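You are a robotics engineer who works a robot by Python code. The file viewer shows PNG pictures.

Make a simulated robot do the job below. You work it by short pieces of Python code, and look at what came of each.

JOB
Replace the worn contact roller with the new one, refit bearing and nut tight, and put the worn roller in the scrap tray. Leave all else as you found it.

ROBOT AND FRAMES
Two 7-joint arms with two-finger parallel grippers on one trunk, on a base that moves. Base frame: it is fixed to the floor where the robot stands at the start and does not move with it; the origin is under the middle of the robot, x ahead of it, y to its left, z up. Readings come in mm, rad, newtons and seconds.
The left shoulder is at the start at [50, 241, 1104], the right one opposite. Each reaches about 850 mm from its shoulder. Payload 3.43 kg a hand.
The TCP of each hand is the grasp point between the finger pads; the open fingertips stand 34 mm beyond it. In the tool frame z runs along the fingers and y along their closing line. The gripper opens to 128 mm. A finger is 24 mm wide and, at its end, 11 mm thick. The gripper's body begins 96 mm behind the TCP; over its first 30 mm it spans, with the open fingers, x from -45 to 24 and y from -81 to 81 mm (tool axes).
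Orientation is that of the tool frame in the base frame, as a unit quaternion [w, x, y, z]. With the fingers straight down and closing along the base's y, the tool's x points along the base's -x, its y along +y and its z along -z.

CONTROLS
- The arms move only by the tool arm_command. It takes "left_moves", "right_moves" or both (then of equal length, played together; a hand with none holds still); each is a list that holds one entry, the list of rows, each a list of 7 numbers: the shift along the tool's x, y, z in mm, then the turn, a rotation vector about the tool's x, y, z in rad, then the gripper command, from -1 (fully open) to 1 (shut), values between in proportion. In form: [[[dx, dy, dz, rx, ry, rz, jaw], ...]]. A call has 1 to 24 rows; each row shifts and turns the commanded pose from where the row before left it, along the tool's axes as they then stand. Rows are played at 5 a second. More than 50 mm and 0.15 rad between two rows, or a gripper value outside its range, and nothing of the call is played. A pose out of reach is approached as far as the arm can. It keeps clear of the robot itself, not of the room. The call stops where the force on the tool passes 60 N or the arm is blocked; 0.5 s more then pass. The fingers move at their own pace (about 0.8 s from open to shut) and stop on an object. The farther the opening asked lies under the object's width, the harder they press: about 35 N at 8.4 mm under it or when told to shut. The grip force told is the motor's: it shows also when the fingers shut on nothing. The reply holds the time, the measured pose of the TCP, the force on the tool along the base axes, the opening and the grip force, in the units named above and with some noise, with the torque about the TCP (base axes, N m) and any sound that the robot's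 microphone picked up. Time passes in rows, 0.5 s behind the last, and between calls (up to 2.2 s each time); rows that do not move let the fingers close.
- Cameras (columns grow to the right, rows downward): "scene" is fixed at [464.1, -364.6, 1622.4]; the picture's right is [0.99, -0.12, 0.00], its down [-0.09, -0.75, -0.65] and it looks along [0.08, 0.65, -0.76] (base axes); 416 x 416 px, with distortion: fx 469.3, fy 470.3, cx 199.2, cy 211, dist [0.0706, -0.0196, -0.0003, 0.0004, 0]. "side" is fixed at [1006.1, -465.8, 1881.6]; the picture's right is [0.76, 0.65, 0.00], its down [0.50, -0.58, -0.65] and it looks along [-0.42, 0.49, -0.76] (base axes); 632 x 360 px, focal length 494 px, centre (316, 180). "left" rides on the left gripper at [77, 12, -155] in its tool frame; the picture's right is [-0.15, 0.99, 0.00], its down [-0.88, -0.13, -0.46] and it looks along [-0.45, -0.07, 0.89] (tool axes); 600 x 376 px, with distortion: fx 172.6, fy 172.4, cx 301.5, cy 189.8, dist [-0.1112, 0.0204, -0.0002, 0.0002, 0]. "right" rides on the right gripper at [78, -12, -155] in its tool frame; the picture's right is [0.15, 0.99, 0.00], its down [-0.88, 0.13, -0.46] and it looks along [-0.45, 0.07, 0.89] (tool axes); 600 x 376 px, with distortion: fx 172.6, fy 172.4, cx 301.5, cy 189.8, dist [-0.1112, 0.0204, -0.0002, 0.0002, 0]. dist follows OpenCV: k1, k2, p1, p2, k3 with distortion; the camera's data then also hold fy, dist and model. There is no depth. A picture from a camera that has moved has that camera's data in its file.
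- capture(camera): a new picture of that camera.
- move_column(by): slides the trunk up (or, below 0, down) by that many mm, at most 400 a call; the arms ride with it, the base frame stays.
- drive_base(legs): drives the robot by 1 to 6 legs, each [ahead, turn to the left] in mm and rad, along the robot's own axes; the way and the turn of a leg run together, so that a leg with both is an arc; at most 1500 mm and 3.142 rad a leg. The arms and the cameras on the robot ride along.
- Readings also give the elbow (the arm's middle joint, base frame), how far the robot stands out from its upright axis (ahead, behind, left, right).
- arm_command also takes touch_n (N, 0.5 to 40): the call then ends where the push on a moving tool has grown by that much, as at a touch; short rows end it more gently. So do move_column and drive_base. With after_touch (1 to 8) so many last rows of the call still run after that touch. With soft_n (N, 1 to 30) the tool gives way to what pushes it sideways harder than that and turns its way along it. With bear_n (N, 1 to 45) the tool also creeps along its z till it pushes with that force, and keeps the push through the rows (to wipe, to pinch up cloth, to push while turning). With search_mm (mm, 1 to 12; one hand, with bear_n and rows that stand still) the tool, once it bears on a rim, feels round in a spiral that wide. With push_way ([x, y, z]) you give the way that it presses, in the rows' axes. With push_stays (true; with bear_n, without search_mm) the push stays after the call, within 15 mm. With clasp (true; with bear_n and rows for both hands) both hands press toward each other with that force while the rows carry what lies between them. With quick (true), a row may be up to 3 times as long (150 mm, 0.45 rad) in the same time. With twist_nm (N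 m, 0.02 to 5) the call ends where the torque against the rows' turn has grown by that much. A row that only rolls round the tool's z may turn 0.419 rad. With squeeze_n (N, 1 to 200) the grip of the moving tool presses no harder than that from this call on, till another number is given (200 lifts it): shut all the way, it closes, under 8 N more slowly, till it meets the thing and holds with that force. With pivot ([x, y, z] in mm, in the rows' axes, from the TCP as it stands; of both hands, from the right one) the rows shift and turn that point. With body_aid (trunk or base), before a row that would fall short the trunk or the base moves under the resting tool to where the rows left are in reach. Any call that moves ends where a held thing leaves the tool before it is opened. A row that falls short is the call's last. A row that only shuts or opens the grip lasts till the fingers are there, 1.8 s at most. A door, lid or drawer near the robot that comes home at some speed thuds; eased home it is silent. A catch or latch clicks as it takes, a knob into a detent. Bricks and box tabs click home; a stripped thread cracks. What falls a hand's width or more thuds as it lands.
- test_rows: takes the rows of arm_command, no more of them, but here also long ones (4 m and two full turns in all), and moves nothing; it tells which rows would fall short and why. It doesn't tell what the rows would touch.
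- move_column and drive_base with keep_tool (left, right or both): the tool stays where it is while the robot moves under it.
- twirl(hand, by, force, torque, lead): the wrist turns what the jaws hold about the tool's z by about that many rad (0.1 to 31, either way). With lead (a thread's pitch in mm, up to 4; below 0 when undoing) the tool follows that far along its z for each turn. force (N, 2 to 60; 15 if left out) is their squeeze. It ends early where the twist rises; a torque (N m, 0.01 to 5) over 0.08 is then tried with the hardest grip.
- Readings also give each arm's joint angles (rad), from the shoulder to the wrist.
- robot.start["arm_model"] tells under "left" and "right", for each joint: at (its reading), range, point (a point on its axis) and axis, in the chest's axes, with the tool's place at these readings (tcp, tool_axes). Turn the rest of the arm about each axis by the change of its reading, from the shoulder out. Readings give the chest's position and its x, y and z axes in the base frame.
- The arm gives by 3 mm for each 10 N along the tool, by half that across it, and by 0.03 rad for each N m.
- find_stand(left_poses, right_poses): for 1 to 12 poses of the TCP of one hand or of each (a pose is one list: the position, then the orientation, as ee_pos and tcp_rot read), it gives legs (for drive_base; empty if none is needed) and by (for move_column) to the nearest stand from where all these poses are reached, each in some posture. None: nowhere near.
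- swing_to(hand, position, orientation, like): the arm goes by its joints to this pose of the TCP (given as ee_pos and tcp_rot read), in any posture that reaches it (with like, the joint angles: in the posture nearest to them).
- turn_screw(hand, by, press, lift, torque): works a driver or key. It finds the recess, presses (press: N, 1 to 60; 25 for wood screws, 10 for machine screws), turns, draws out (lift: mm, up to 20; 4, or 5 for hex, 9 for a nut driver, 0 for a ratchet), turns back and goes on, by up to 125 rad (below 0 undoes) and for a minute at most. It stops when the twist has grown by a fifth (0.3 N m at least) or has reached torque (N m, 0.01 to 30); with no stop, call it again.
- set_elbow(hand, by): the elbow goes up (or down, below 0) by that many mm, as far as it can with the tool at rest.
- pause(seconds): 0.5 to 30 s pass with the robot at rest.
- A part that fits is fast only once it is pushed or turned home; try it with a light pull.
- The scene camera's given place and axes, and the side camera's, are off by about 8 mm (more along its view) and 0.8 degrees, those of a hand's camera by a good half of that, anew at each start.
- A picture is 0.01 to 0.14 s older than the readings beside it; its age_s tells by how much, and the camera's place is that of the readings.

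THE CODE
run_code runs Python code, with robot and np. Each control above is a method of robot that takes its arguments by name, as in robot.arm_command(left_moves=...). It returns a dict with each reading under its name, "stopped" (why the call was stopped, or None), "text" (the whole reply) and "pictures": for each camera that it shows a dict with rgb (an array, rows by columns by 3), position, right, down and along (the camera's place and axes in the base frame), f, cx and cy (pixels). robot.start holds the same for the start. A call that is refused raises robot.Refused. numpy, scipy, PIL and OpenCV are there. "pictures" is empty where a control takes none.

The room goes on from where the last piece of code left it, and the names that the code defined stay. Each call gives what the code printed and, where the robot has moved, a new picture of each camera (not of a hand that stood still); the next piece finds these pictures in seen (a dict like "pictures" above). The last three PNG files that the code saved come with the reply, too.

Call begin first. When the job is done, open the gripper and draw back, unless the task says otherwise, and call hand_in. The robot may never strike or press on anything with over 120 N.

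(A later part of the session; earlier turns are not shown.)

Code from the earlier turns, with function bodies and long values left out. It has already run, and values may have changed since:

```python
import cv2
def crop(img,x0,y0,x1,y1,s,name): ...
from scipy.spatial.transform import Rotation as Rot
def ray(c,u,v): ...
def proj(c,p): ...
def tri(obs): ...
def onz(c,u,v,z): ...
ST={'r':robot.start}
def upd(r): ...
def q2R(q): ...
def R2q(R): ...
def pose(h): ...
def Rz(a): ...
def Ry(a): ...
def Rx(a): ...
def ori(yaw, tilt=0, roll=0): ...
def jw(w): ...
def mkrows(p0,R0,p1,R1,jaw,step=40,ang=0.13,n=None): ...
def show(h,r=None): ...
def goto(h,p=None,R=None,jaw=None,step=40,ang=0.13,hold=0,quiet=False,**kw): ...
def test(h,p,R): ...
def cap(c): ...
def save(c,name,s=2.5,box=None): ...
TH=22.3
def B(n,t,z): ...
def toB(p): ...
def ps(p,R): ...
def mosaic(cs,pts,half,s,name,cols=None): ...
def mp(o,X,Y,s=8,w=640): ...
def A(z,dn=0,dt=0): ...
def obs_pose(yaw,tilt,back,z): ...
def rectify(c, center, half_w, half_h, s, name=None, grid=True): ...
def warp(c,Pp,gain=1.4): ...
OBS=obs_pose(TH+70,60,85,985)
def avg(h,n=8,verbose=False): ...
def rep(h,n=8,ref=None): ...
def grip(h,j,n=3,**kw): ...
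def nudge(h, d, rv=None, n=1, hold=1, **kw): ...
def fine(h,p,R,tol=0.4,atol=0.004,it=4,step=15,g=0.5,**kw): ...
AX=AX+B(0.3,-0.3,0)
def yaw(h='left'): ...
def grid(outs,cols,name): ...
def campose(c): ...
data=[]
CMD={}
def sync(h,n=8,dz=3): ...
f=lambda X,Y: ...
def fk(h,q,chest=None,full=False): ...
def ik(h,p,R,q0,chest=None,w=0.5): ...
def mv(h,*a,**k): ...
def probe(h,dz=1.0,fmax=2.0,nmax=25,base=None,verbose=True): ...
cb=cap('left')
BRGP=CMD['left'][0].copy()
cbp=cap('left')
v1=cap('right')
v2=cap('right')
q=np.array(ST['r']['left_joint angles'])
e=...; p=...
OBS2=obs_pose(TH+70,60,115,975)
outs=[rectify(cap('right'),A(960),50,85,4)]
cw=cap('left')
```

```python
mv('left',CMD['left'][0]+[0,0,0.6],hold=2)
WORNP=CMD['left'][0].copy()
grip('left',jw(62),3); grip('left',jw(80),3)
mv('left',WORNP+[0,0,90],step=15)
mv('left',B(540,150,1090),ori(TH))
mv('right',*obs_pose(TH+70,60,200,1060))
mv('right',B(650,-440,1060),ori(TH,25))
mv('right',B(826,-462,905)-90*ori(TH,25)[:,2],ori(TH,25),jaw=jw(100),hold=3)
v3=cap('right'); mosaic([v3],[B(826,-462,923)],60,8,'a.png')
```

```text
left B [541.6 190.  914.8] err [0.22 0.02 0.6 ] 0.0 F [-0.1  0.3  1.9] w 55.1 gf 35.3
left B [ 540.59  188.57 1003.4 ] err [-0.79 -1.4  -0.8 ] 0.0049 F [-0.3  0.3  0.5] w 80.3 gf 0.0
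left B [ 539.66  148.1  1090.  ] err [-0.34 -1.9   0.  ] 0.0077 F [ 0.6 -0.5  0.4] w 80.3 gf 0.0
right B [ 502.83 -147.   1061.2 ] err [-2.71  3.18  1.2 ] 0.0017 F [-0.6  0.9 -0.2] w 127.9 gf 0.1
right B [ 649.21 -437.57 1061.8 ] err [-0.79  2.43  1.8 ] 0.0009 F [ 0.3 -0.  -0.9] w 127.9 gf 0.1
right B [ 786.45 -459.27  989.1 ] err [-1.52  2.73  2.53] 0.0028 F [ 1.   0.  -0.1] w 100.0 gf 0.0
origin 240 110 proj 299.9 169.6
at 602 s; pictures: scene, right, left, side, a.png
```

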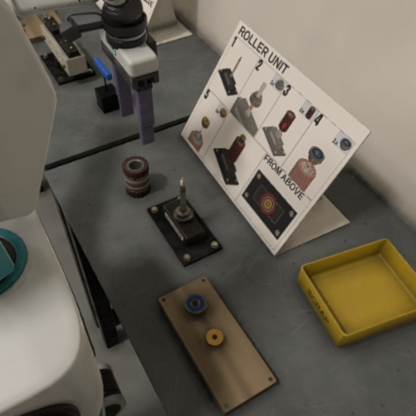

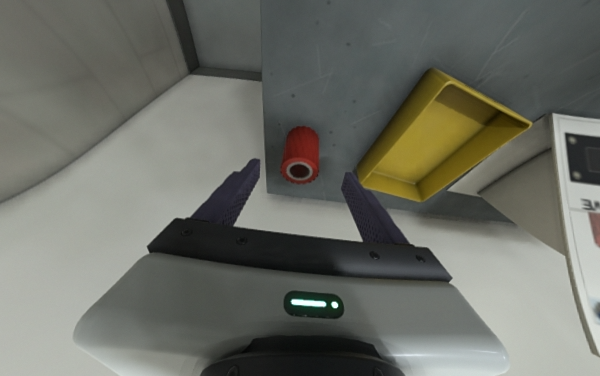

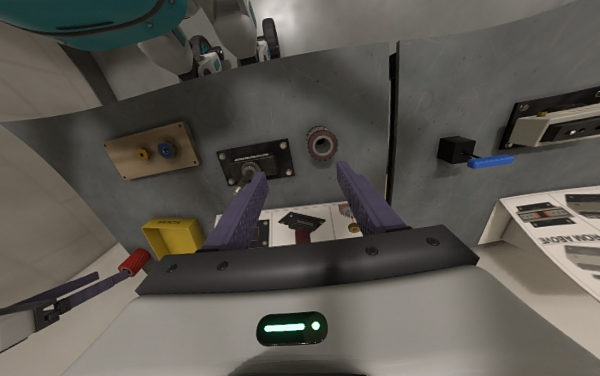

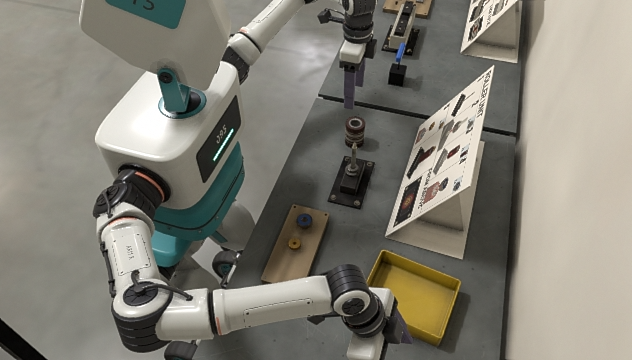

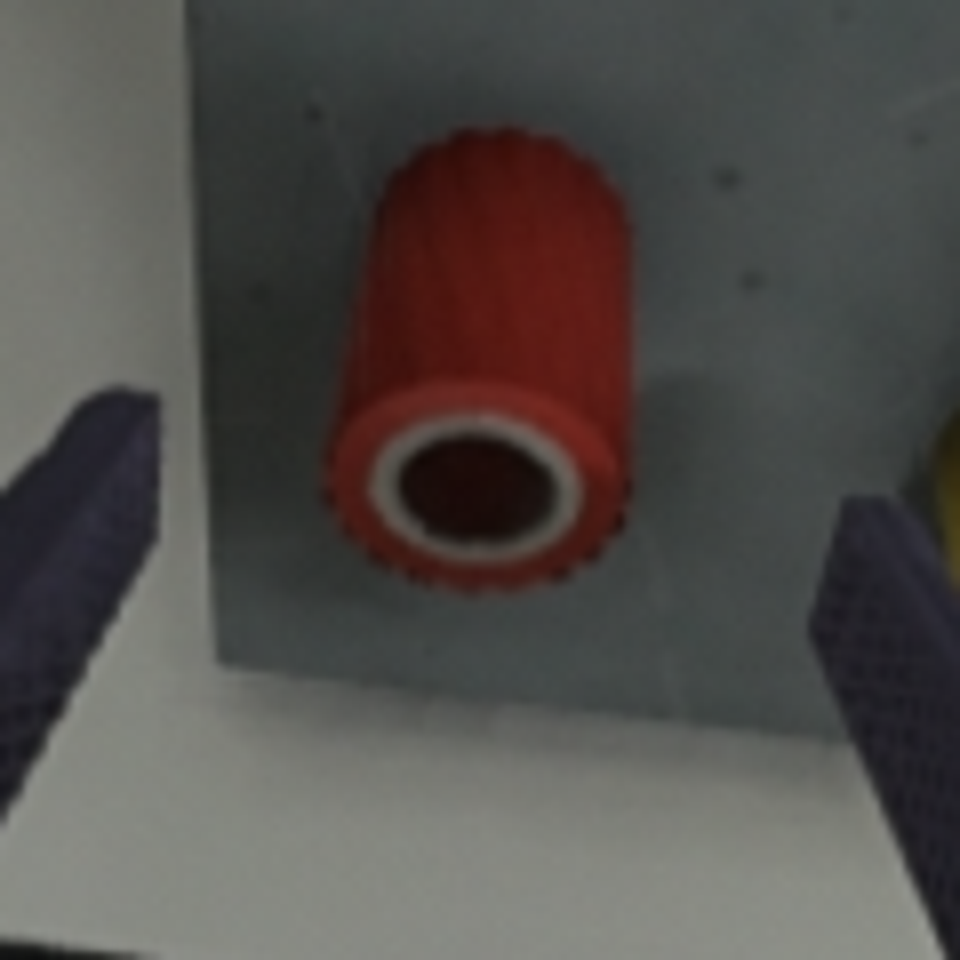

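```python
pn=toB(onz(v3,*mp((240,110),478,488,8,9999),923)); print(pn)
sync('right',4)
G=B(pn[0]-1,pn[1],905)
mv('right',G-45*ori(TH,25)[:,2],ori(TH,25),step=15,jaw=jw(90))
mv('right',G,step=10,hold=2,touch_n=4)
grip('right',jw(64),3); grip('right',1,6); rep('right',2)
save(cap('right'),'a.png',8,(240,130,370,250))
mv('right',G+[0,0,30],step=6,hold=3)
```

```text
[ 828.   -462.73  923.  ]
sync [-1.66  1.65  1.31] sd [0.71 1.07 0.41] rot [-0.05  1.25  0.46]
right B [ 806.93 -461.51  947.  ] err [-1.05  1.22  1.22] 0.0028 F [0.  0.  0.8] w 90.0 gf 0.0
right B [ 827.64 -463.19  905.  ] err [ 0.64 -0.47  0.  ] 0.0036 F [0.2 0.1 0.1] w 90.0 gf 0.0
right p [ 941.3 -114.8  905.2] dB [ 253.4  -501.16  905.2 ] z [0.3901, 0.1621, -0.9064] yaw -0.1 F_B [ 0.4   1.21 -0.17] M [0.025, -0.02, 0.005] w 54.8 gf 34.8
right B [ 826.97 -463.24  936.  ] err [-0.03 -0.52  1.  ] 0.0068 F [ 0.3 -0.1 -2.3] w 54.8 gf 34.8
at 614 s; pictures: scene, right, side, a.png
```

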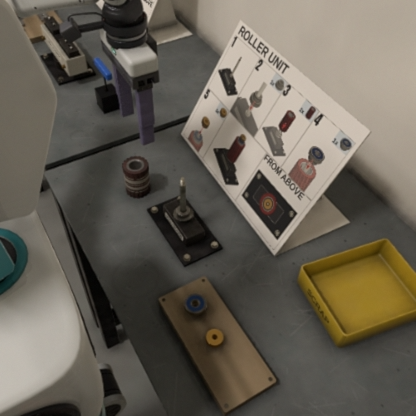

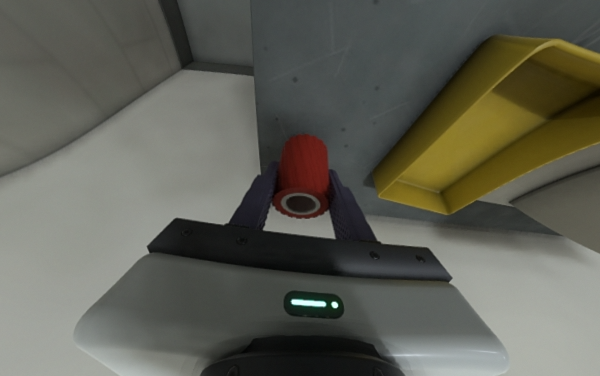

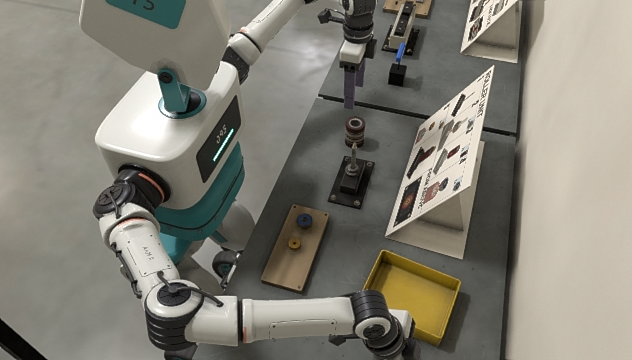

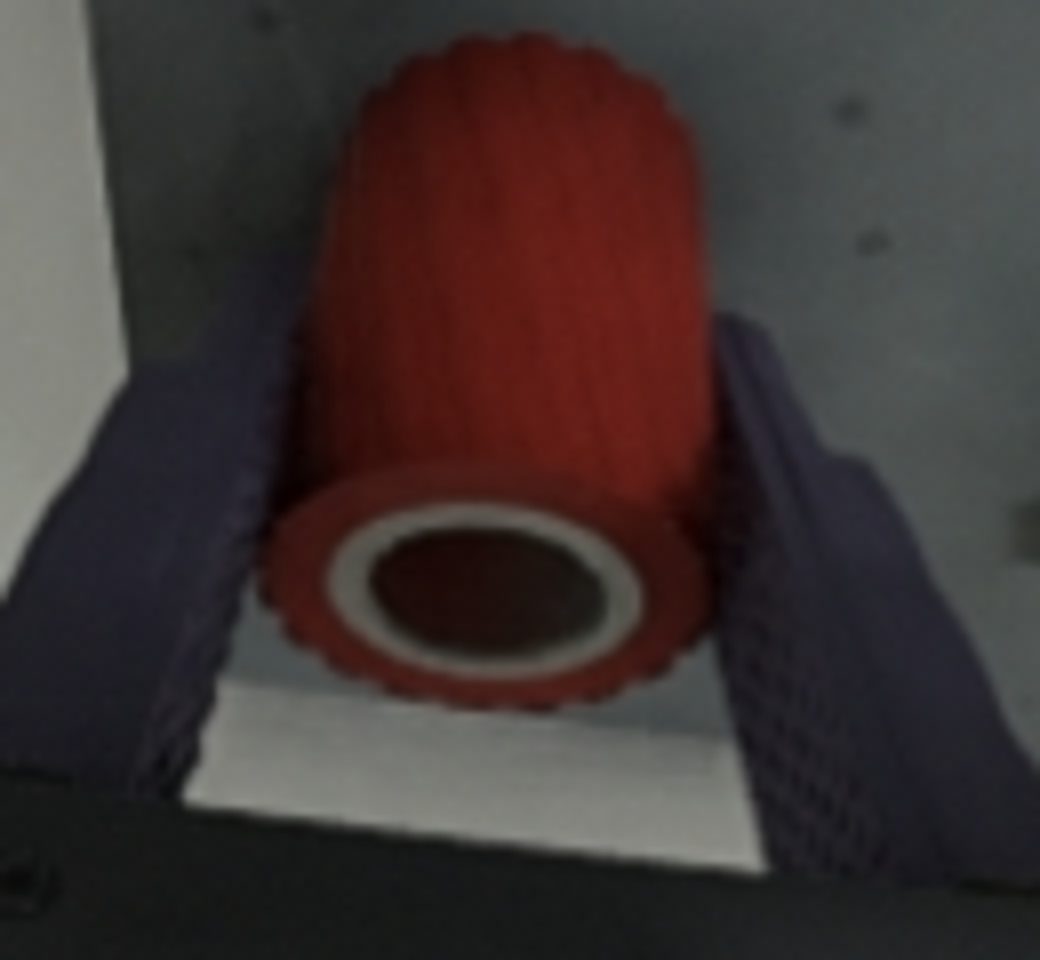

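```python
mv('right',G+[0,0,100],step=20)
mv('right',B(615,-200,1005),ori(TH+20,25),step=25,ang=0.08)
mv('right',B(615,-200,925),step=20,hold=3)
r=mv('right',B(615,-200,895),step=1.5,hold=0,touch_n=2.5)
probe('right',0.7,0.0,4)
```

```text
right B [ 826.77 -462.41 1005.5 ] err [-0.23  0.32  0.5 ] 0.0068 F [-0.4  0.2 -1.4] w 54.8 gf 35.4
right B [ 616.45 -199.11 1003.3 ] err [ 1.45  0.89 -1.7 ] 0.0032 F [-0.5  0.2 -1.5] w 54.8 gf 35.4
right B [ 615.73 -201.4   926.2 ] err [ 0.73 -1.4   1.2 ] 0.0032 F [ 0.4 -0.1 -2.6] w 54.8 gf 35.0
STOP stopped in row 15 (right hand): the force on the tool changed by as much as was asked; the commanded pose now lies on the row's line, as far along as the tool got
right B [ 615.56 -198.64  906.9 ] err [ 0.56  1.36 11.9 ] 0.002 F [-0.2  0.1 -2.5] w 54.8 gf 35.1
906.2 [ 614.68 -200.    905.5 ] [ 1.1 -0.4 -0.7]
905.5 [ 614.6  -200.19  905.5 ] [1.9 1.5 2.6]
at 626 s; pictures: scene, right, side
```

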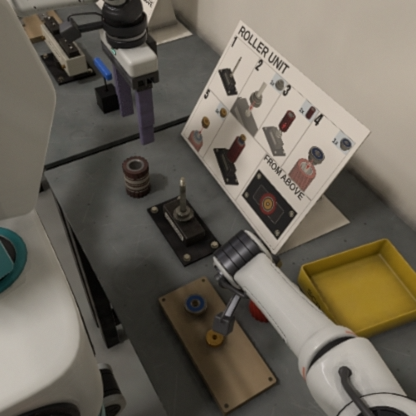

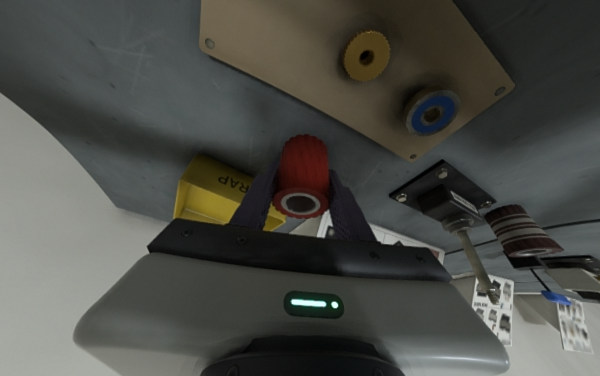

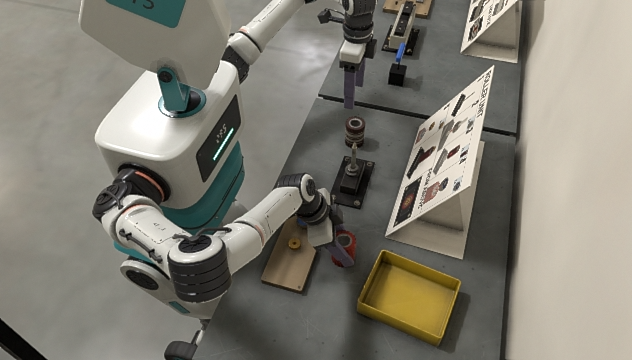

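```python
mv('right',CMD['right'][0]+[0,0,0.6],hold=2)
grip('right',jw(62),3); grip('right',jw(80),3)
mv('right',CMD['right'][0]+[0,0,100],step=15)
mv('right',B(560,-520,1100),ori(TH),jaw=-1)
mv('left',B(580,0,1090),ori(TH))
mv('left',B(615,-200,1060),ori(TH-10))
mv('left',B(615,-200,985),step=20,hold=3)
sync('left',4)
v4=cap('left'); mosaic([v4],[B(615,-200,923)],60,8,'a.png')
```

```text
right B [ 614.37 -199.44  905.4 ] err [-1.2  -0.81 -0.7 ] 0.0049 F [1.2 1.9 1. ] w 54.8 gf 35.1
right B [ 614.27 -200.48 1005.1 ] err [-1.3  -1.85 -1.  ] 0.0028 F [-0.2  0.3 -0.2] w 79.9 gf 0.2
right B [ 557.94 -520.98 1100.9 ] err [-2.06 -0.98  0.9 ] 0.0043 F [-0.2 -0.2 -0.5] w 127.9 gf 0.1
left B [ 576.8    -1.16 1089.5 ] err [-3.2  -1.16 -0.5 ] 0.0067 F [-0.4 -0.3  0.7] w 80.3 gf 0.0
left B [ 611.3  -200.34 1059.3 ] err [-3.7  -0.34 -0.7 ] 0.0075 F [-0.7  0.7 -0.1] w 80.3 gf 0.1
left B [ 611.92 -201.46  983.4 ] err [-3.08 -1.46 -1.6 ] 0.0061 F [-0.2 -0.3 -0.1] w 80.3 gf 0.1
sync [-2.55 -0.9  -1.53] sd [0.41 0.38 0.32] rot [ 4.41 -3.55 -2.2 ]
origin 242 109 proj 302.1 169.1
at 640 s; pictures: scene, right, left, side, a.png
```

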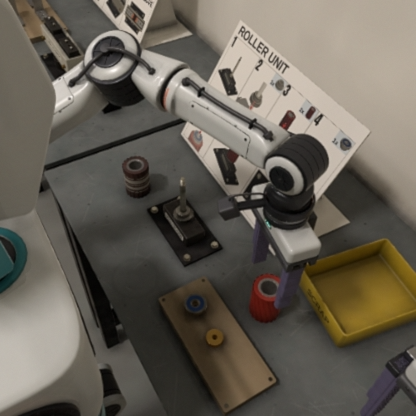

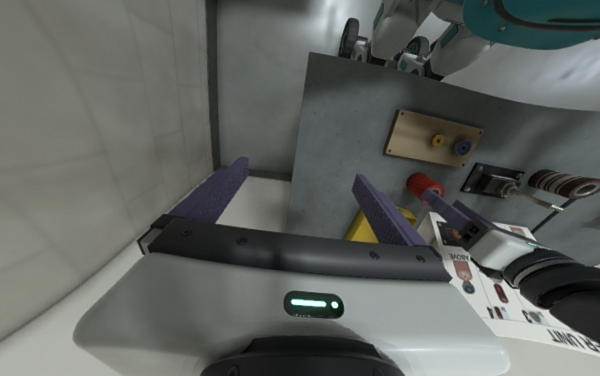

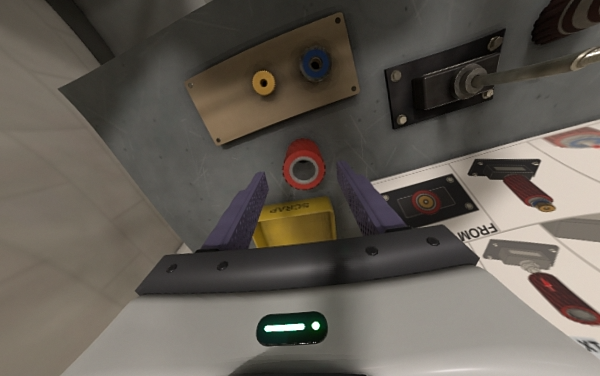

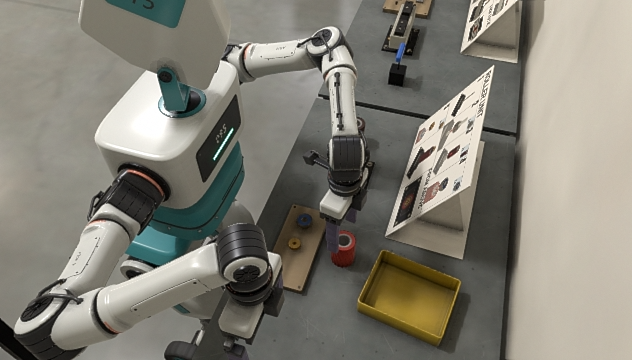

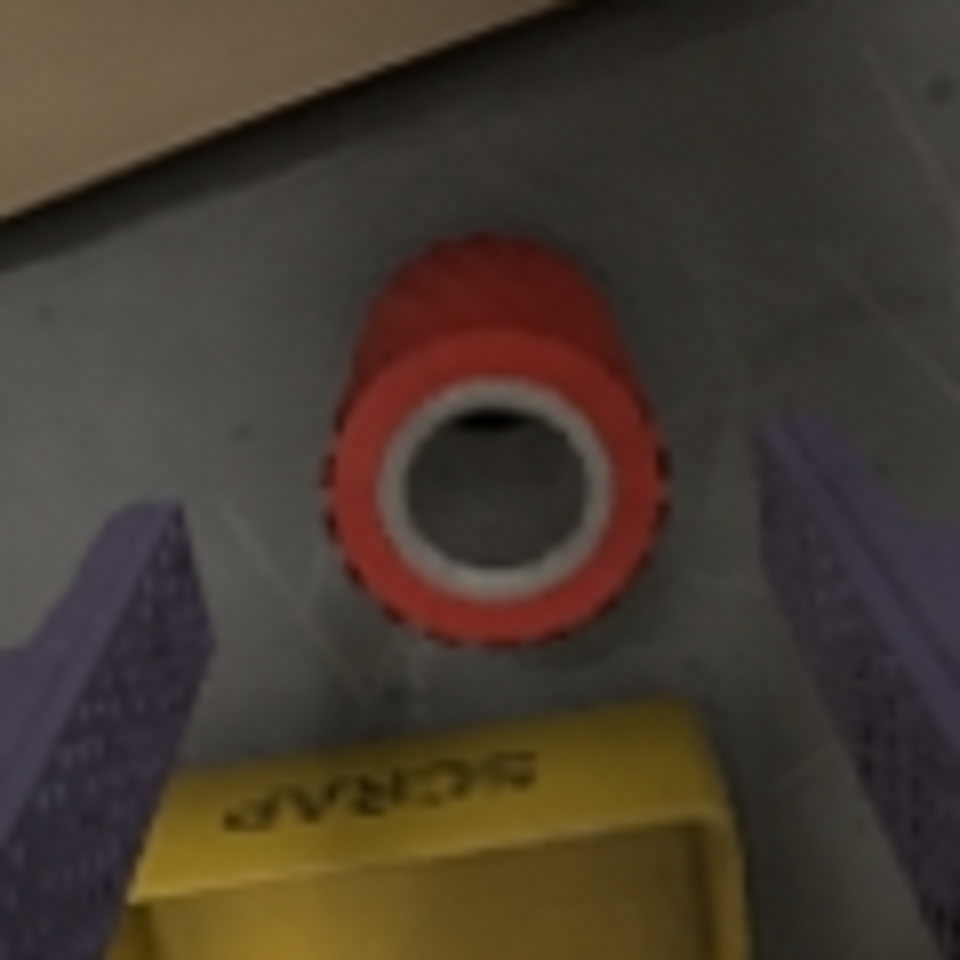

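```python
def unit(v): v=np.array(v,float); return v/np.linalg.norm(v)
# nominal left camera in tool frame, from averaged readings
_Rs=[d[1].T@d[3] for d in data]; _Rc=Rot.from_matrix(np.array(_Rs)).mean().as_matrix()
CT=dict(position=np.array([77,12,-155.]),right=_Rc[:,0],down=_Rc[:,1],along=_Rc[:,2],f=172.6,fy=172.4,cx=301.5,cy=189.8,dist=np.array([-0.1112,0.0204,-0.0002,0.0002,0]))
def toolview(c,z,half=35,s=8):
    xs=half-(np.arange(2*half*s)+.5)/s; ys=(np.arange(2*half*s)+.5)/s-half
    Pp=np.zeros((len(xs),len(ys),3)); Pp[...,0]=xs[:,None]; Pp[...,1]=ys[None,:]; Pp[...,2]=z
    out=warp(dict(CT,rgb=c['rgb']),Pp,1.8).copy()
    m=half*s
    cv2.line(out,(m,0),(m,2*m),(0,255,0),1); cv2.line(out,(0,m),(2*m,m),(0,255,0),1)
    return out
pn=toB(onz(v4,*mp((242,109),495,488,8,9999),923)); print(pn)
mv('left',B(pn[0]-1,pn[1]+1.5,960),ori(TH-10),step=15,jaw=jw(72))
mv('left',B(pn[0]-1,pn[1]+1.5,914.3),step=10,hold=3,touch_n=4)
v5=cap('left')
grid([toolview(cw,-9),toolview(v5,-9),toolview(cb,27),toolview(cbp,27)],2,'a.png')
```

```text
[ 616.16 -198.55  923.  ]
left B [ 615.22 -197.63  960.2 ] err [ 0.06 -0.58  0.2 ] 0.0061 F [0.7 0.  0. ] w 72.3 gf 0.1
left B [ 614.51 -197.77  915.9 ] err [-0.65 -0.73  1.6 ] 0.007 F [-0.3 -0.  -0. ] w 72.3 gf 0.0
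at 644 s; pictures: scene, left, side, a.png
```

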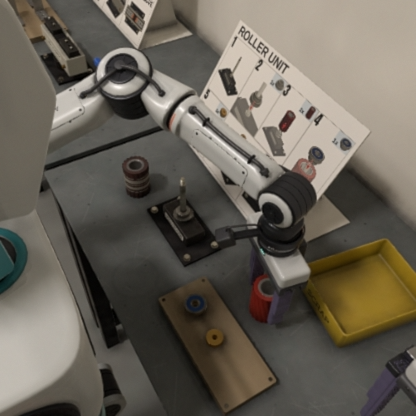

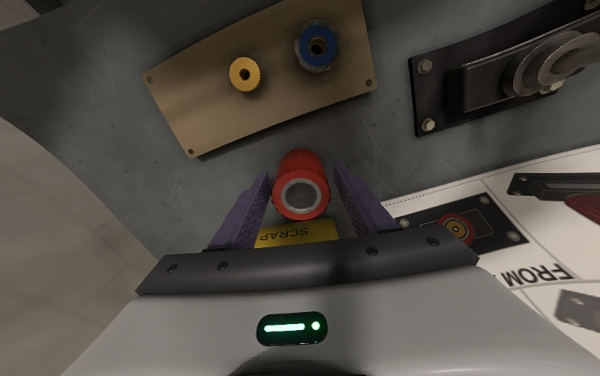

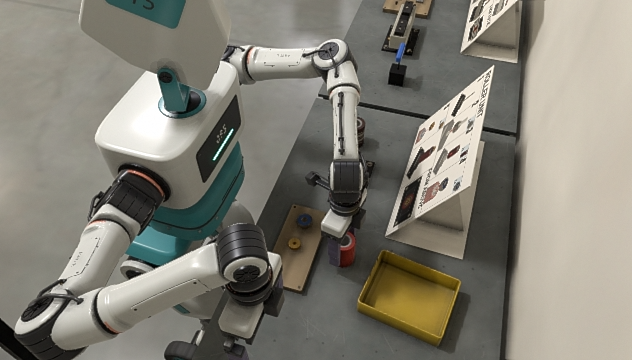

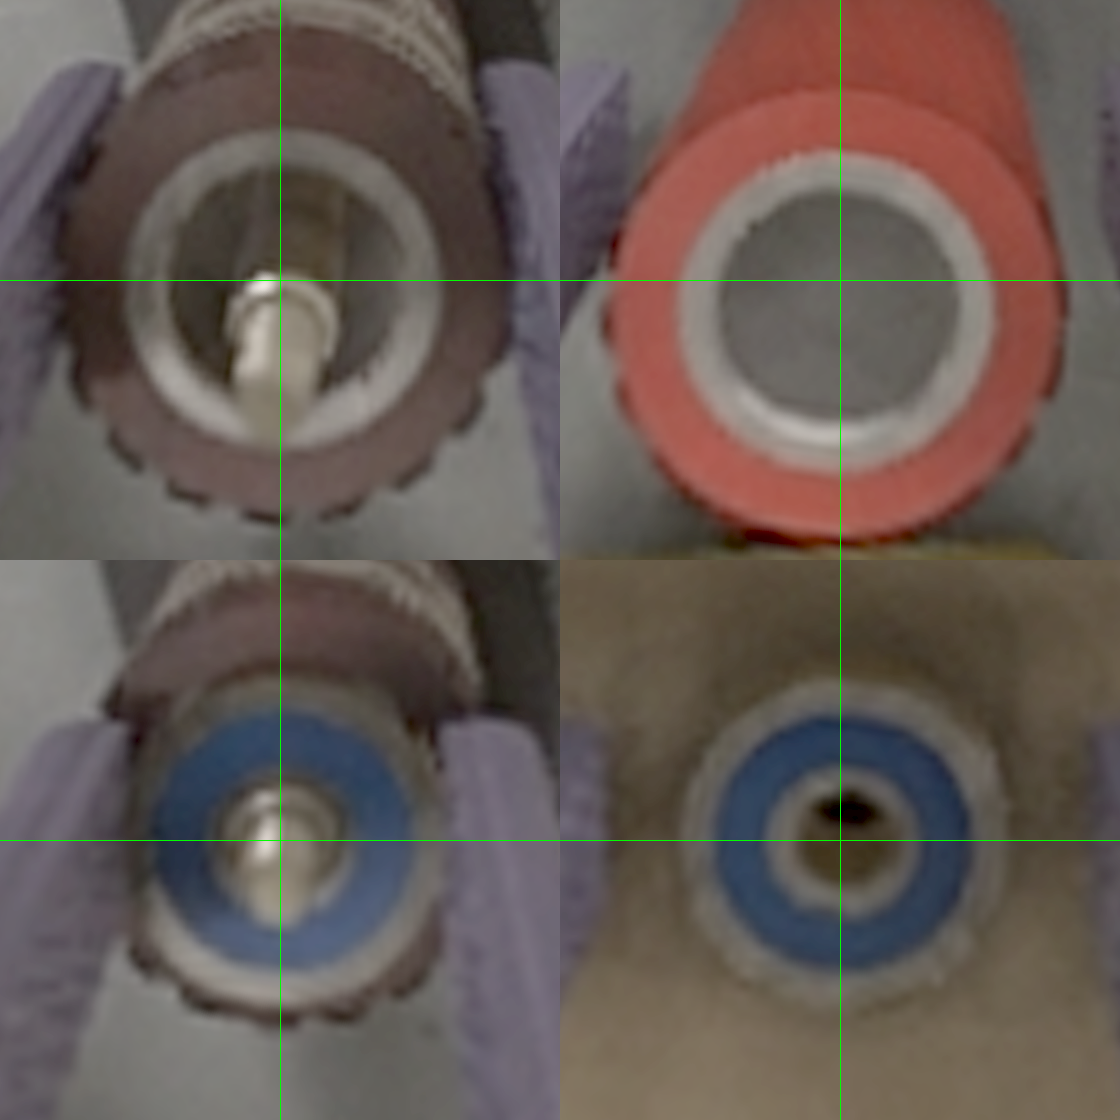

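```python
R=CMD['left'][1]
mv('left',CMD['left'][0]+R@np.array([-2.8,-0.7,0]),hold=3)
grip('left',jw(62),3); grip('left',1,6); rep('left',2)
v6=cap('left')
mv('left',CMD['left'][0]+[0,0,20],step=5,hold=2)
mv('left',B(615,-198,1095),step=25)
mv('left',A(1095),ori(TH),step=25)
mv('left',A(1095),ori(TH-105),hold=2)
mv('right',*obs_pose(TH+70,60,200,1040))
mv('right',*OBS2,step=25,hold=2)
sync('left',8)
mv('left',A(1085),ori(TH-105),hold=3)
v7=cap('left')
grid([toolview(cw,-9),toolview(v6,-9),toolview(v7,-9)],3,'b.png')
rectify(cap('right'),A(960),50,85,6,'a.png');
```

```text
left B [ 616.59 -198.51  914.7 ] err [-1.21 -0.29  0.4 ] 0.0061 F [-0.3  0.1  0. ] w 72.3 gf 0.1
left p [645.7  49.9 914.9] dB [  42.4  -236.61  914.9 ] z [0.0038, 0.0024, -1.0] yaw -10.2 F_B [0.22 0.42 0.47] M [-0.015, 0.04, 0.0] w 54.8 gf 34.6
left B [ 618.03 -199.21  934.8 ] err [ 0.23 -0.99  0.5 ] 0.0076 F [-0.2 -0.2 -1.9] w 54.8 gf 34.9
left B [ 615.52 -197.43 1096.6 ] err [0.52 0.57 1.6 ] 0.0076 F [-0.8 -0.3 -2.2] w 54.8 gf 35.3
left B [ 573.35   37.87 1094.7 ] err [-0.59  0.11 -0.3 ] 0.0067 F [ 0.1  0.7 -2.2] w 54.8 gf 35.1
left B [ 575.17   37.56 1096.  ] err [ 1.23 -0.21  1.  ] 0.0057 F [-0.2 -0.1 -2.3] w 54.8 gf 34.7
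right B [ 505.47 -150.57 1038.8 ] err [-0.07 -0.39 -1.2 ] 0.006 F [-0.5  0.4 -0.7] w 127.9 gf 0.1
right B [534.33 -71.5  974.4 ] err [-0.28 -1.2  -0.6 ] 0.0058 F [-0.   0.2 -0.2] w 127.9 gf 0.1
sync [ 1.18 -0.09  0.92] sd [0.44 0.51 0.73] rot [-0.33 -0.38 -2.88]
left B [ 573.46   37.07 1085.2 ] err [-0.48 -0.69  0.2 ] 0.0014 F [ 0.3  0.1 -2.5] w 54.8 gf 35.3
at 670 s; pictures: scene, right, left, side, b.png, a.png
```

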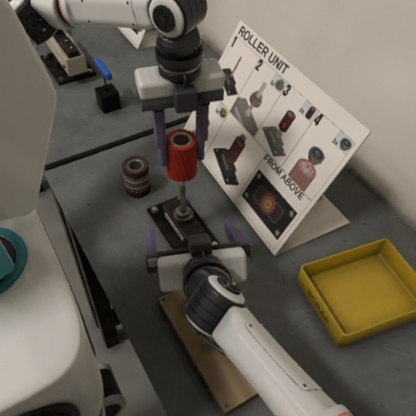

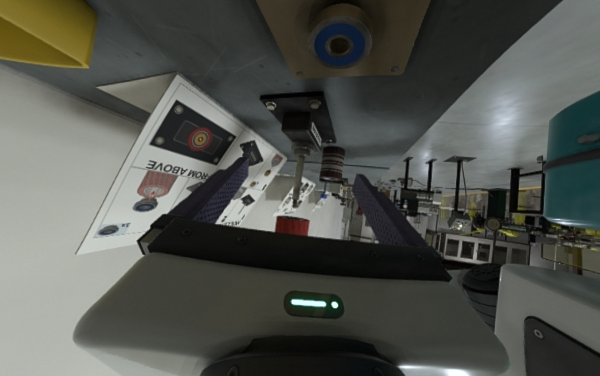

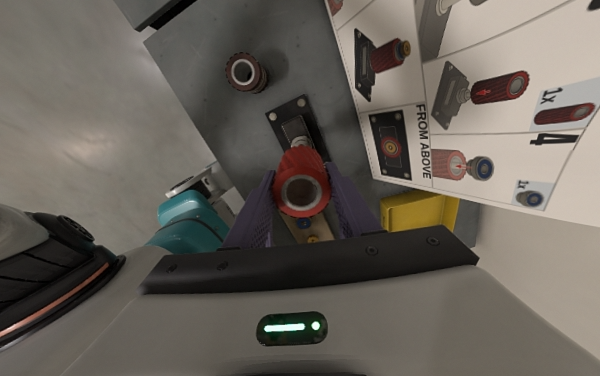

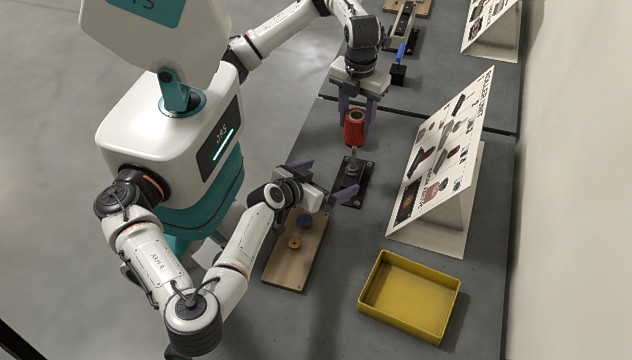

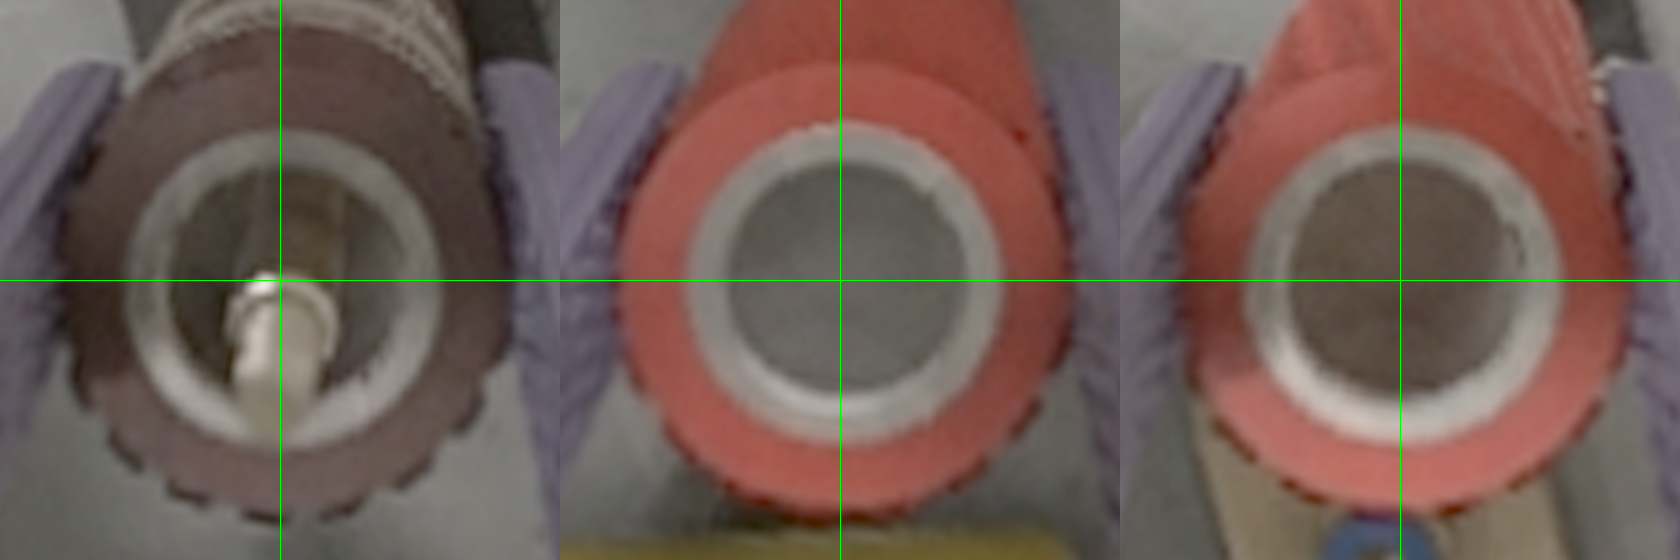

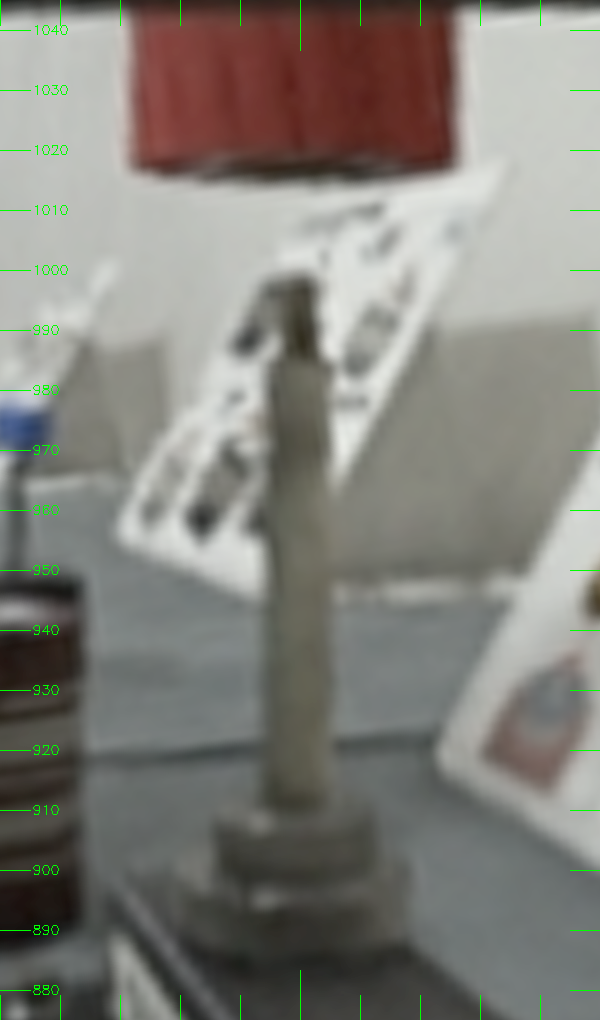

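```python
mv('left',A(1060,0.4,-0.4),step=4,hold=1,touch_n=4)
mv('left',A(984,0.4,-0.4),step=5,hold=3,touch_n=4)
outs=[rectify(cap('right'),A(945),45,65,6)]
ok=probe('left',1.0,2.5,20)
outs.append(rectify(cap('right'),A(945),45,65,6)); grid(outs,2,'a.png')
grid([toolview(cw,-9),toolview(cap('left'),-9)],2,'b.png')
```

```text
left B [ 576.08   37.4  1059.6 ] err [ 1.74  0.04 -0.4 ] 0.0014 F [ 0.5  0.7 -2.1] w 54.8 gf 34.9
left B [574.87  37.89 983.6 ] err [ 0.53  0.53 -0.4 ] 0.0014 F [ 0.  0. -2.] w 54.8 gf 34.8
983.0 [573.35  37.87 983.2 ] [ 0.3 -0.2 -2.1]
982.0 [574.47  37.95 983.3 ] [-0.2  0.1 -2.2]
981.0 [574.02  37.38 980.9 ] [-0.  -0.1 -2.2]
980.0 [574.06  38.55 980.5 ] [ 0.   0.1 -2. ]
979.0 [574.23  36.86 980.5 ] [ 0.1  0.  -2.3]
978.0 [573.46  37.61 978.2 ] [ 0.1 -0.1 -2. ]
977.0 [573.68  37.63 976.8 ] [-0.  -0.2 -1.9]
976.0 [573.79  37.37 976.4 ] [-0.4 -0.3 -0.7]
975.0 [574.23  36.86 976.1 ] [ 0.1  0.1 -2.4]
974.0 [574.15  37.44 974.3 ] [-0.2 -0.  -2.2]
973.0 [574.18  36.99 973.5 ] [-0.2 -0.2 -2.6]
972.0 [574.37  37.99 972.8 ] [ 0.1 -0.1 -2.1]
971.0 [573.59  37.13 971.8 ] [ 0.6 -0.9 -1.5]
970.0 [575.2   37.11 970.  ] [-0.1 -0.  -2.2]
969.0 [574.28  36.19 968.7 ] [ 0.   0.2 -2.3]
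968.0 [575.15  37.24 968.3 ] [ 0.7 -1.  -1.6]
967.0 [574.76  37.62 969.  ] [ 0.2 -0.7 -1. ]
966.0 [574.76  37.62 968.9 ] [-0.5  0.3  2.7]
at 692 s; pictures: scene, left, side, a.png, b.png
```

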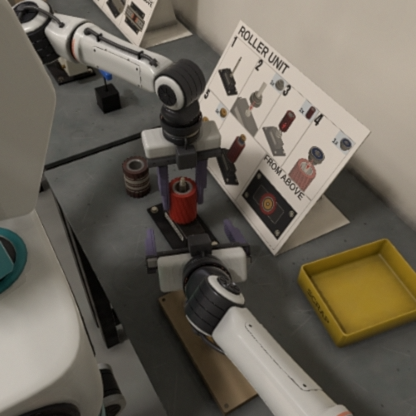

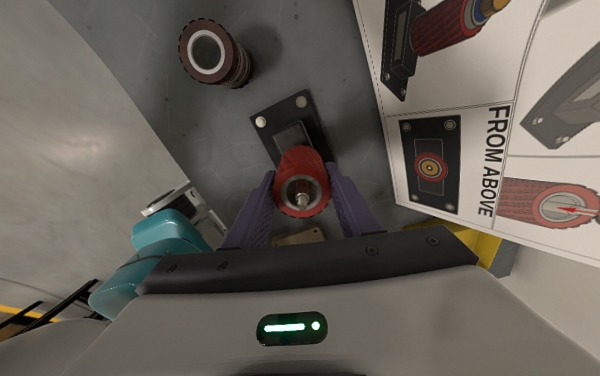

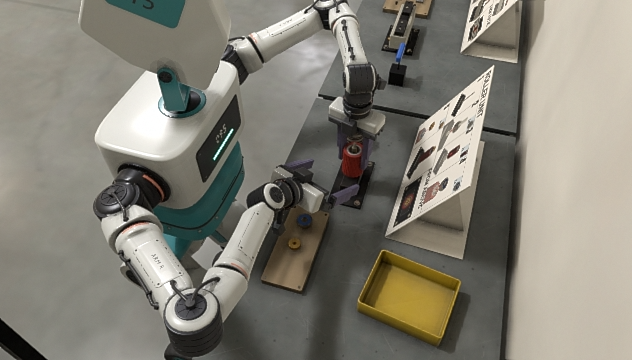

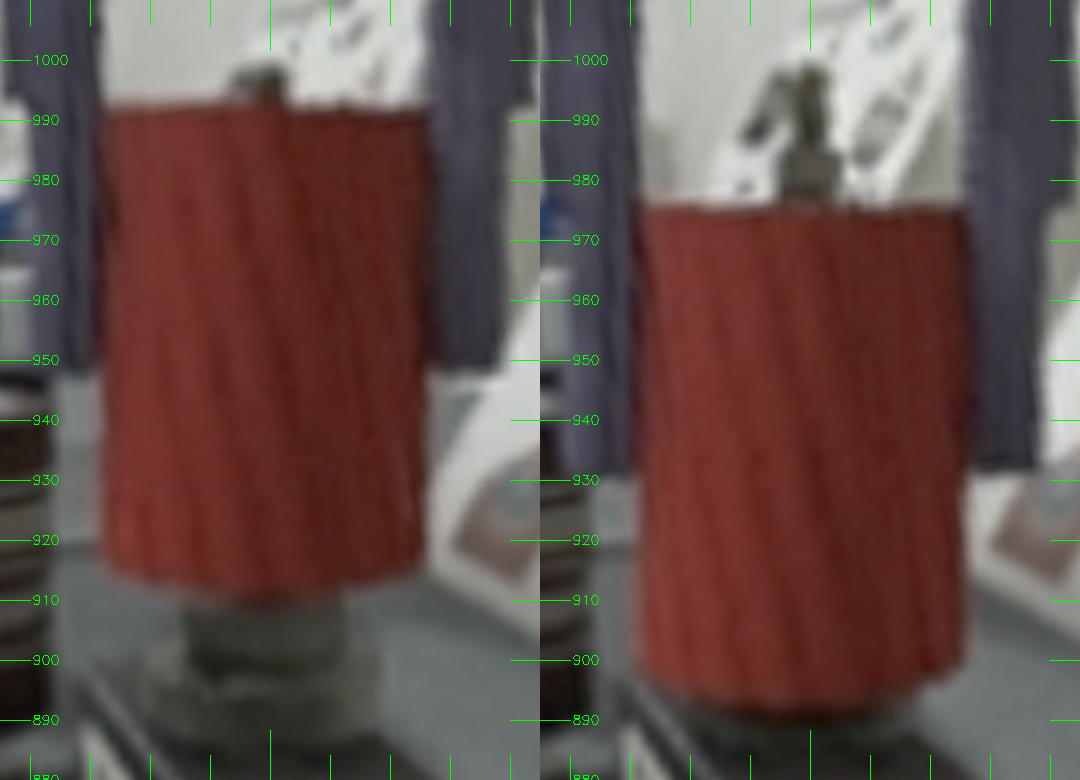

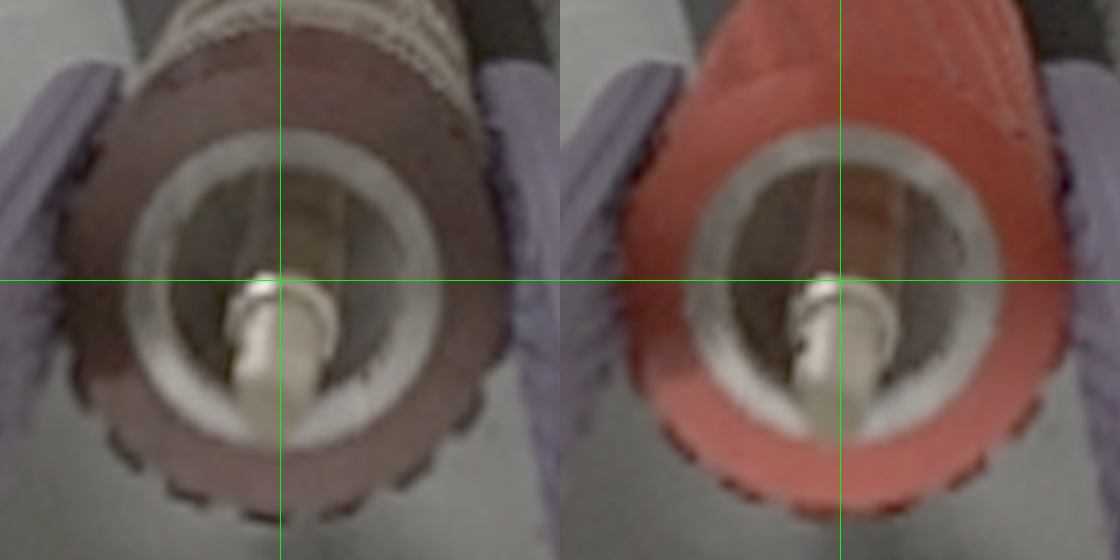

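```python
probe('left',1.0,8,3)
mv('left',A(967.5,0.4,-0.4),hold=2)
grip('left',jw(62),3); grip('left',jw(76),3)
mv('left',A(1090),step=12)
rectify(cap('right'),A(945),45,65,6,'a.png')
mv('right',*obs_pose(TH+70,60,200,1050))
mv('right',B(560,-480,1100),ori(TH))
mv('left',A(1090),ori(TH),jaw=jw(56))
mv('left',B(500,-145,1090),ori(TH))
mv('left',BRGP+[0,0,35],ori(TH),step=25,hold=3)
sync('left',4)
mv('left',BRGP,ori(TH),step=8,hold=3,touch_n=4)
v8=cap('left')
grid([toolview(cb,27),toolview(cbp,27),toolview(v8,27)],3,'b.png')
```

```text
965.0 [574.76  37.62 968.9 ] [-0.2  0.5  4.2]
964.0 [574.72  37.52 968.9 ] [-0.3  0.7  6.7]
963.0 [574.72  37.52 968.9 ] [-0.3  1.   6.7]
left B [574.72  37.52 969.  ] err [0.38 0.16 1.5 ] 0.0035 F [-0.1 -0.1 -1.8] w 54.8 gf 35.1
left B [ 573.92   38.72 1089.4 ] err [-0.02  0.96 -0.6 ] 0.0035 F [ 0.3 -0.1  0.7] w 75.8 gf 0.1
right B [ 505.48 -151.33 1050.7 ] err [-0.05 -1.15  0.7 ] 0.0053 F [ 0.1 -0.5 -0.3] w 127.9 gf 0.0
right B [ 557.45 -481.33 1099.6 ] err [-2.55 -1.33 -0.4 ] 0.0057 F [ 0.2 -0.5  0.6] w 127.9 gf 0.0
left B [ 574.16   38.51 1089.2 ] err [ 0.21  0.75 -0.8 ] 0.0021 F [-0.9  0.2 -0.1] w 56.1 gf 0.1
left B [ 499.63 -145.04 1090.1 ] err [-0.37 -0.04  0.1 ] 0.0021 F [0.6 1.  0. ] w 56.1 gf 0.1
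left B [ 499.28 -146.95  949.6 ] err [-0.72 -1.95  1.  ] 0.0021 F [ 0.1 -0.2 -0.7] w 56.1 gf 0.1
sync [ 0.33 -0.46  0.4 ] sd [0.7  0.61 0.82] rot [ 1.09  2.25 -1.19]
left B [ 498.58 -144.71  913.1 ] err [-1.42  0.29 -0.5 ] 0.0041 F [-0.3 -0.1 -0.2] w 56.1 gf 0.1
at 716 s; pictures: scene, right, left, side, a.png, b.png
```

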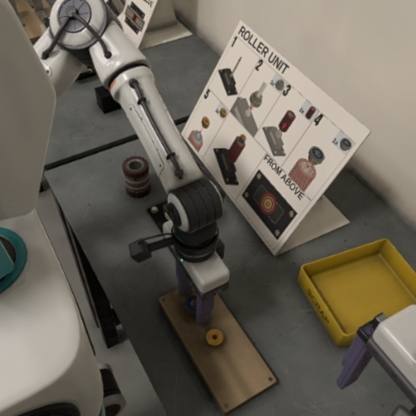

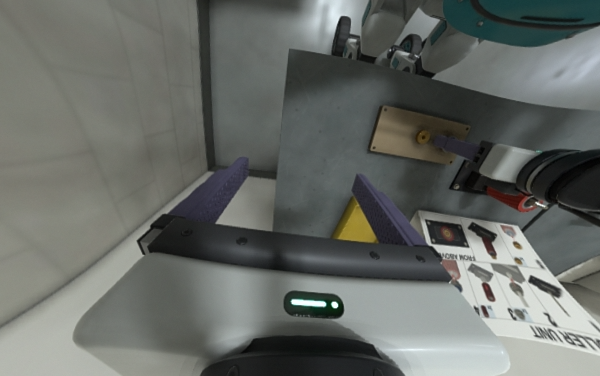

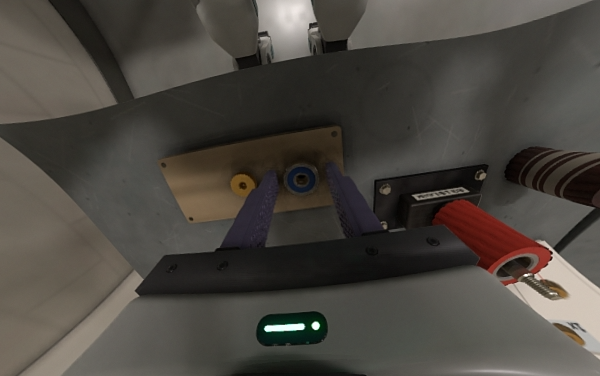

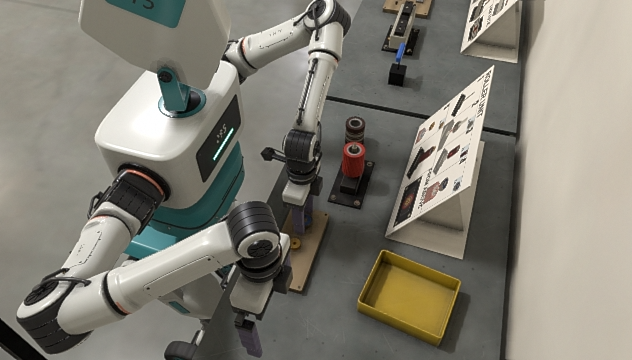

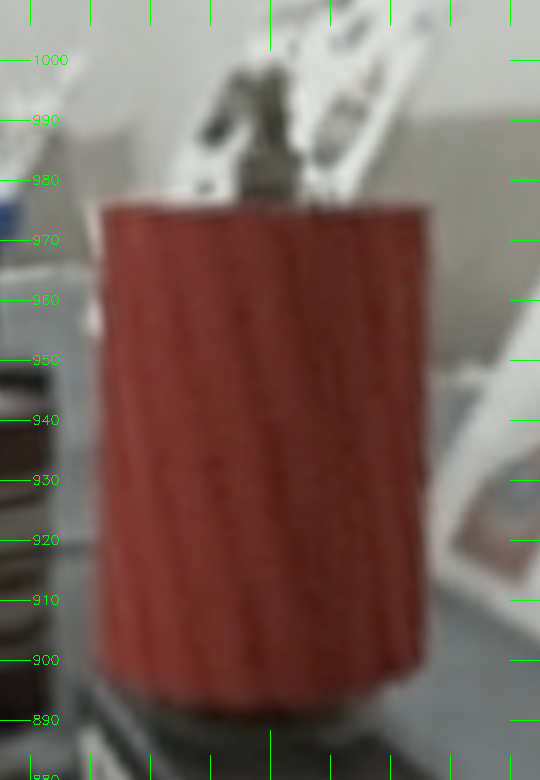

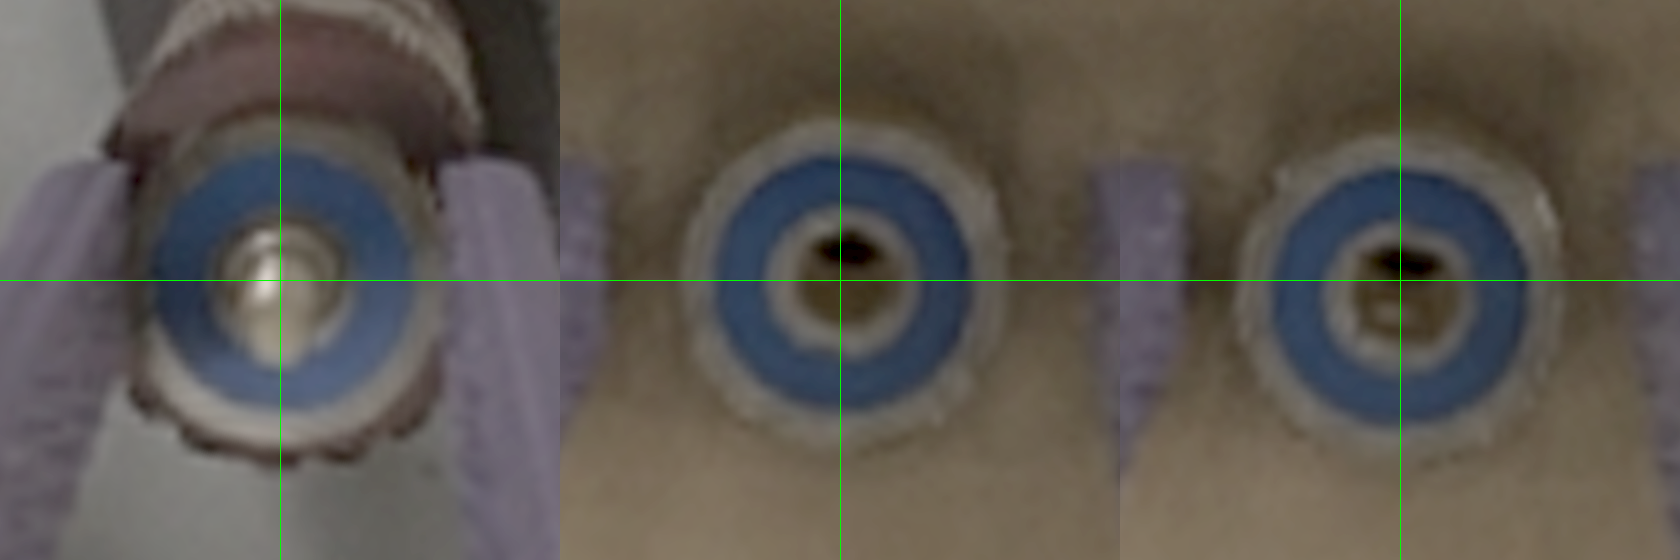

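```python
R=CMD['left'][1]
mv('left',CMD['left'][0]+R@np.array([-1.9,-0.3,0]),hold=3)
grip('left',jw(46),3); grip('left',1,6); rep('left',2)
v9=cap('left')
mv('left',CMD['left'][0]+[0,0,20],step=5,hold=2)
mv('left',B(500,-145,1090),step=25)
mv('left',A(1090),ori(TH),step=25)
mv('left',A(1075),ori(TH-105),hold=2)
mv('right',*obs_pose(TH+70,60,200,1040))
mv('right',*OBS,step=25,hold=2)
mv('left',A(1062),ori(TH-105),hold=2)
sync('left',10)
mv('left',A(1056,0.4,-0.2),ori(TH-105),hold=3)
v10=cap('left')
grid([toolview(cb,27),toolview(v9,27),toolview(v10,27)],3,'b.png')
rectify(cap('right'),A(1000),40,40,9,'a.png');
```

```text
left B [ 501.61 -144.44  913.4 ] err [-0.29  0.86 -0.2 ] 0.0013 F [-0.3 -0.2  0. ] w 56.1 gf 0.0
left p [518.9  56.6 913.4] dB [ -72.37 -182.3   913.4 ] z [0.0, 0.0, -1.0] yaw 0.1 F_B [0.01 0.18 0.18] M [0.025, -0.005, -0.015] w 39.1 gf 34.9
left B [ 501.18 -146.    933.5 ] err [-0.72 -0.7  -0.1 ] 0.0013 F [-0.3  0.  -0.4] w 39.1 gf 34.9
left B [ 499.54 -145.   1089.4 ] err [-0.46  0.   -0.6 ] 0.0039 F [-0.1 -0.7 -1.2] w 39.1 gf 34.8
left B [ 573.43   38.06 1088.3 ] err [-0.51  0.29 -1.7 ] 0.0021 F [ 0.2 -0.5 -0.7] w 39.1 gf 34.7
left B [ 572.28   36.58 1073.9 ] err [-1.66 -1.18 -1.1 ] 0.0083 F [ 0.3 -0.  -1.1] w 39.1 gf 35.0
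right B [ 503.93 -150.37 1038.5 ] err [-1.6  -0.19 -1.5 ] 0.0043 F [ 0.8  0.6 -0.3] w 127.9 gf 0.0
right B [544.31 -45.33 983.  ] err [-1.66 -1.12 -2.  ] 0.003 F [ 0.3  0.3 -0.5] w 127.9 gf 0.0
left B [ 574.     38.14 1061.  ] err [ 0.06  0.38 -1.  ] 0.0081 F [-0.2  0.  -1.6] w 39.1 gf 35.3
sync [-0.92 -0.48 -0.69] sd [0.42 0.33 0.55] rot [-2.59  2.81  7.04]
left B [ 574.8    38.25 1056.  ] err [0.46 0.68 0.  ] 0.0067 F [-0.1 -0.1 -1. ] w 39.1 gf 35.4
at 743 s; pictures: scene, right, left, side, b.png, a.png
```

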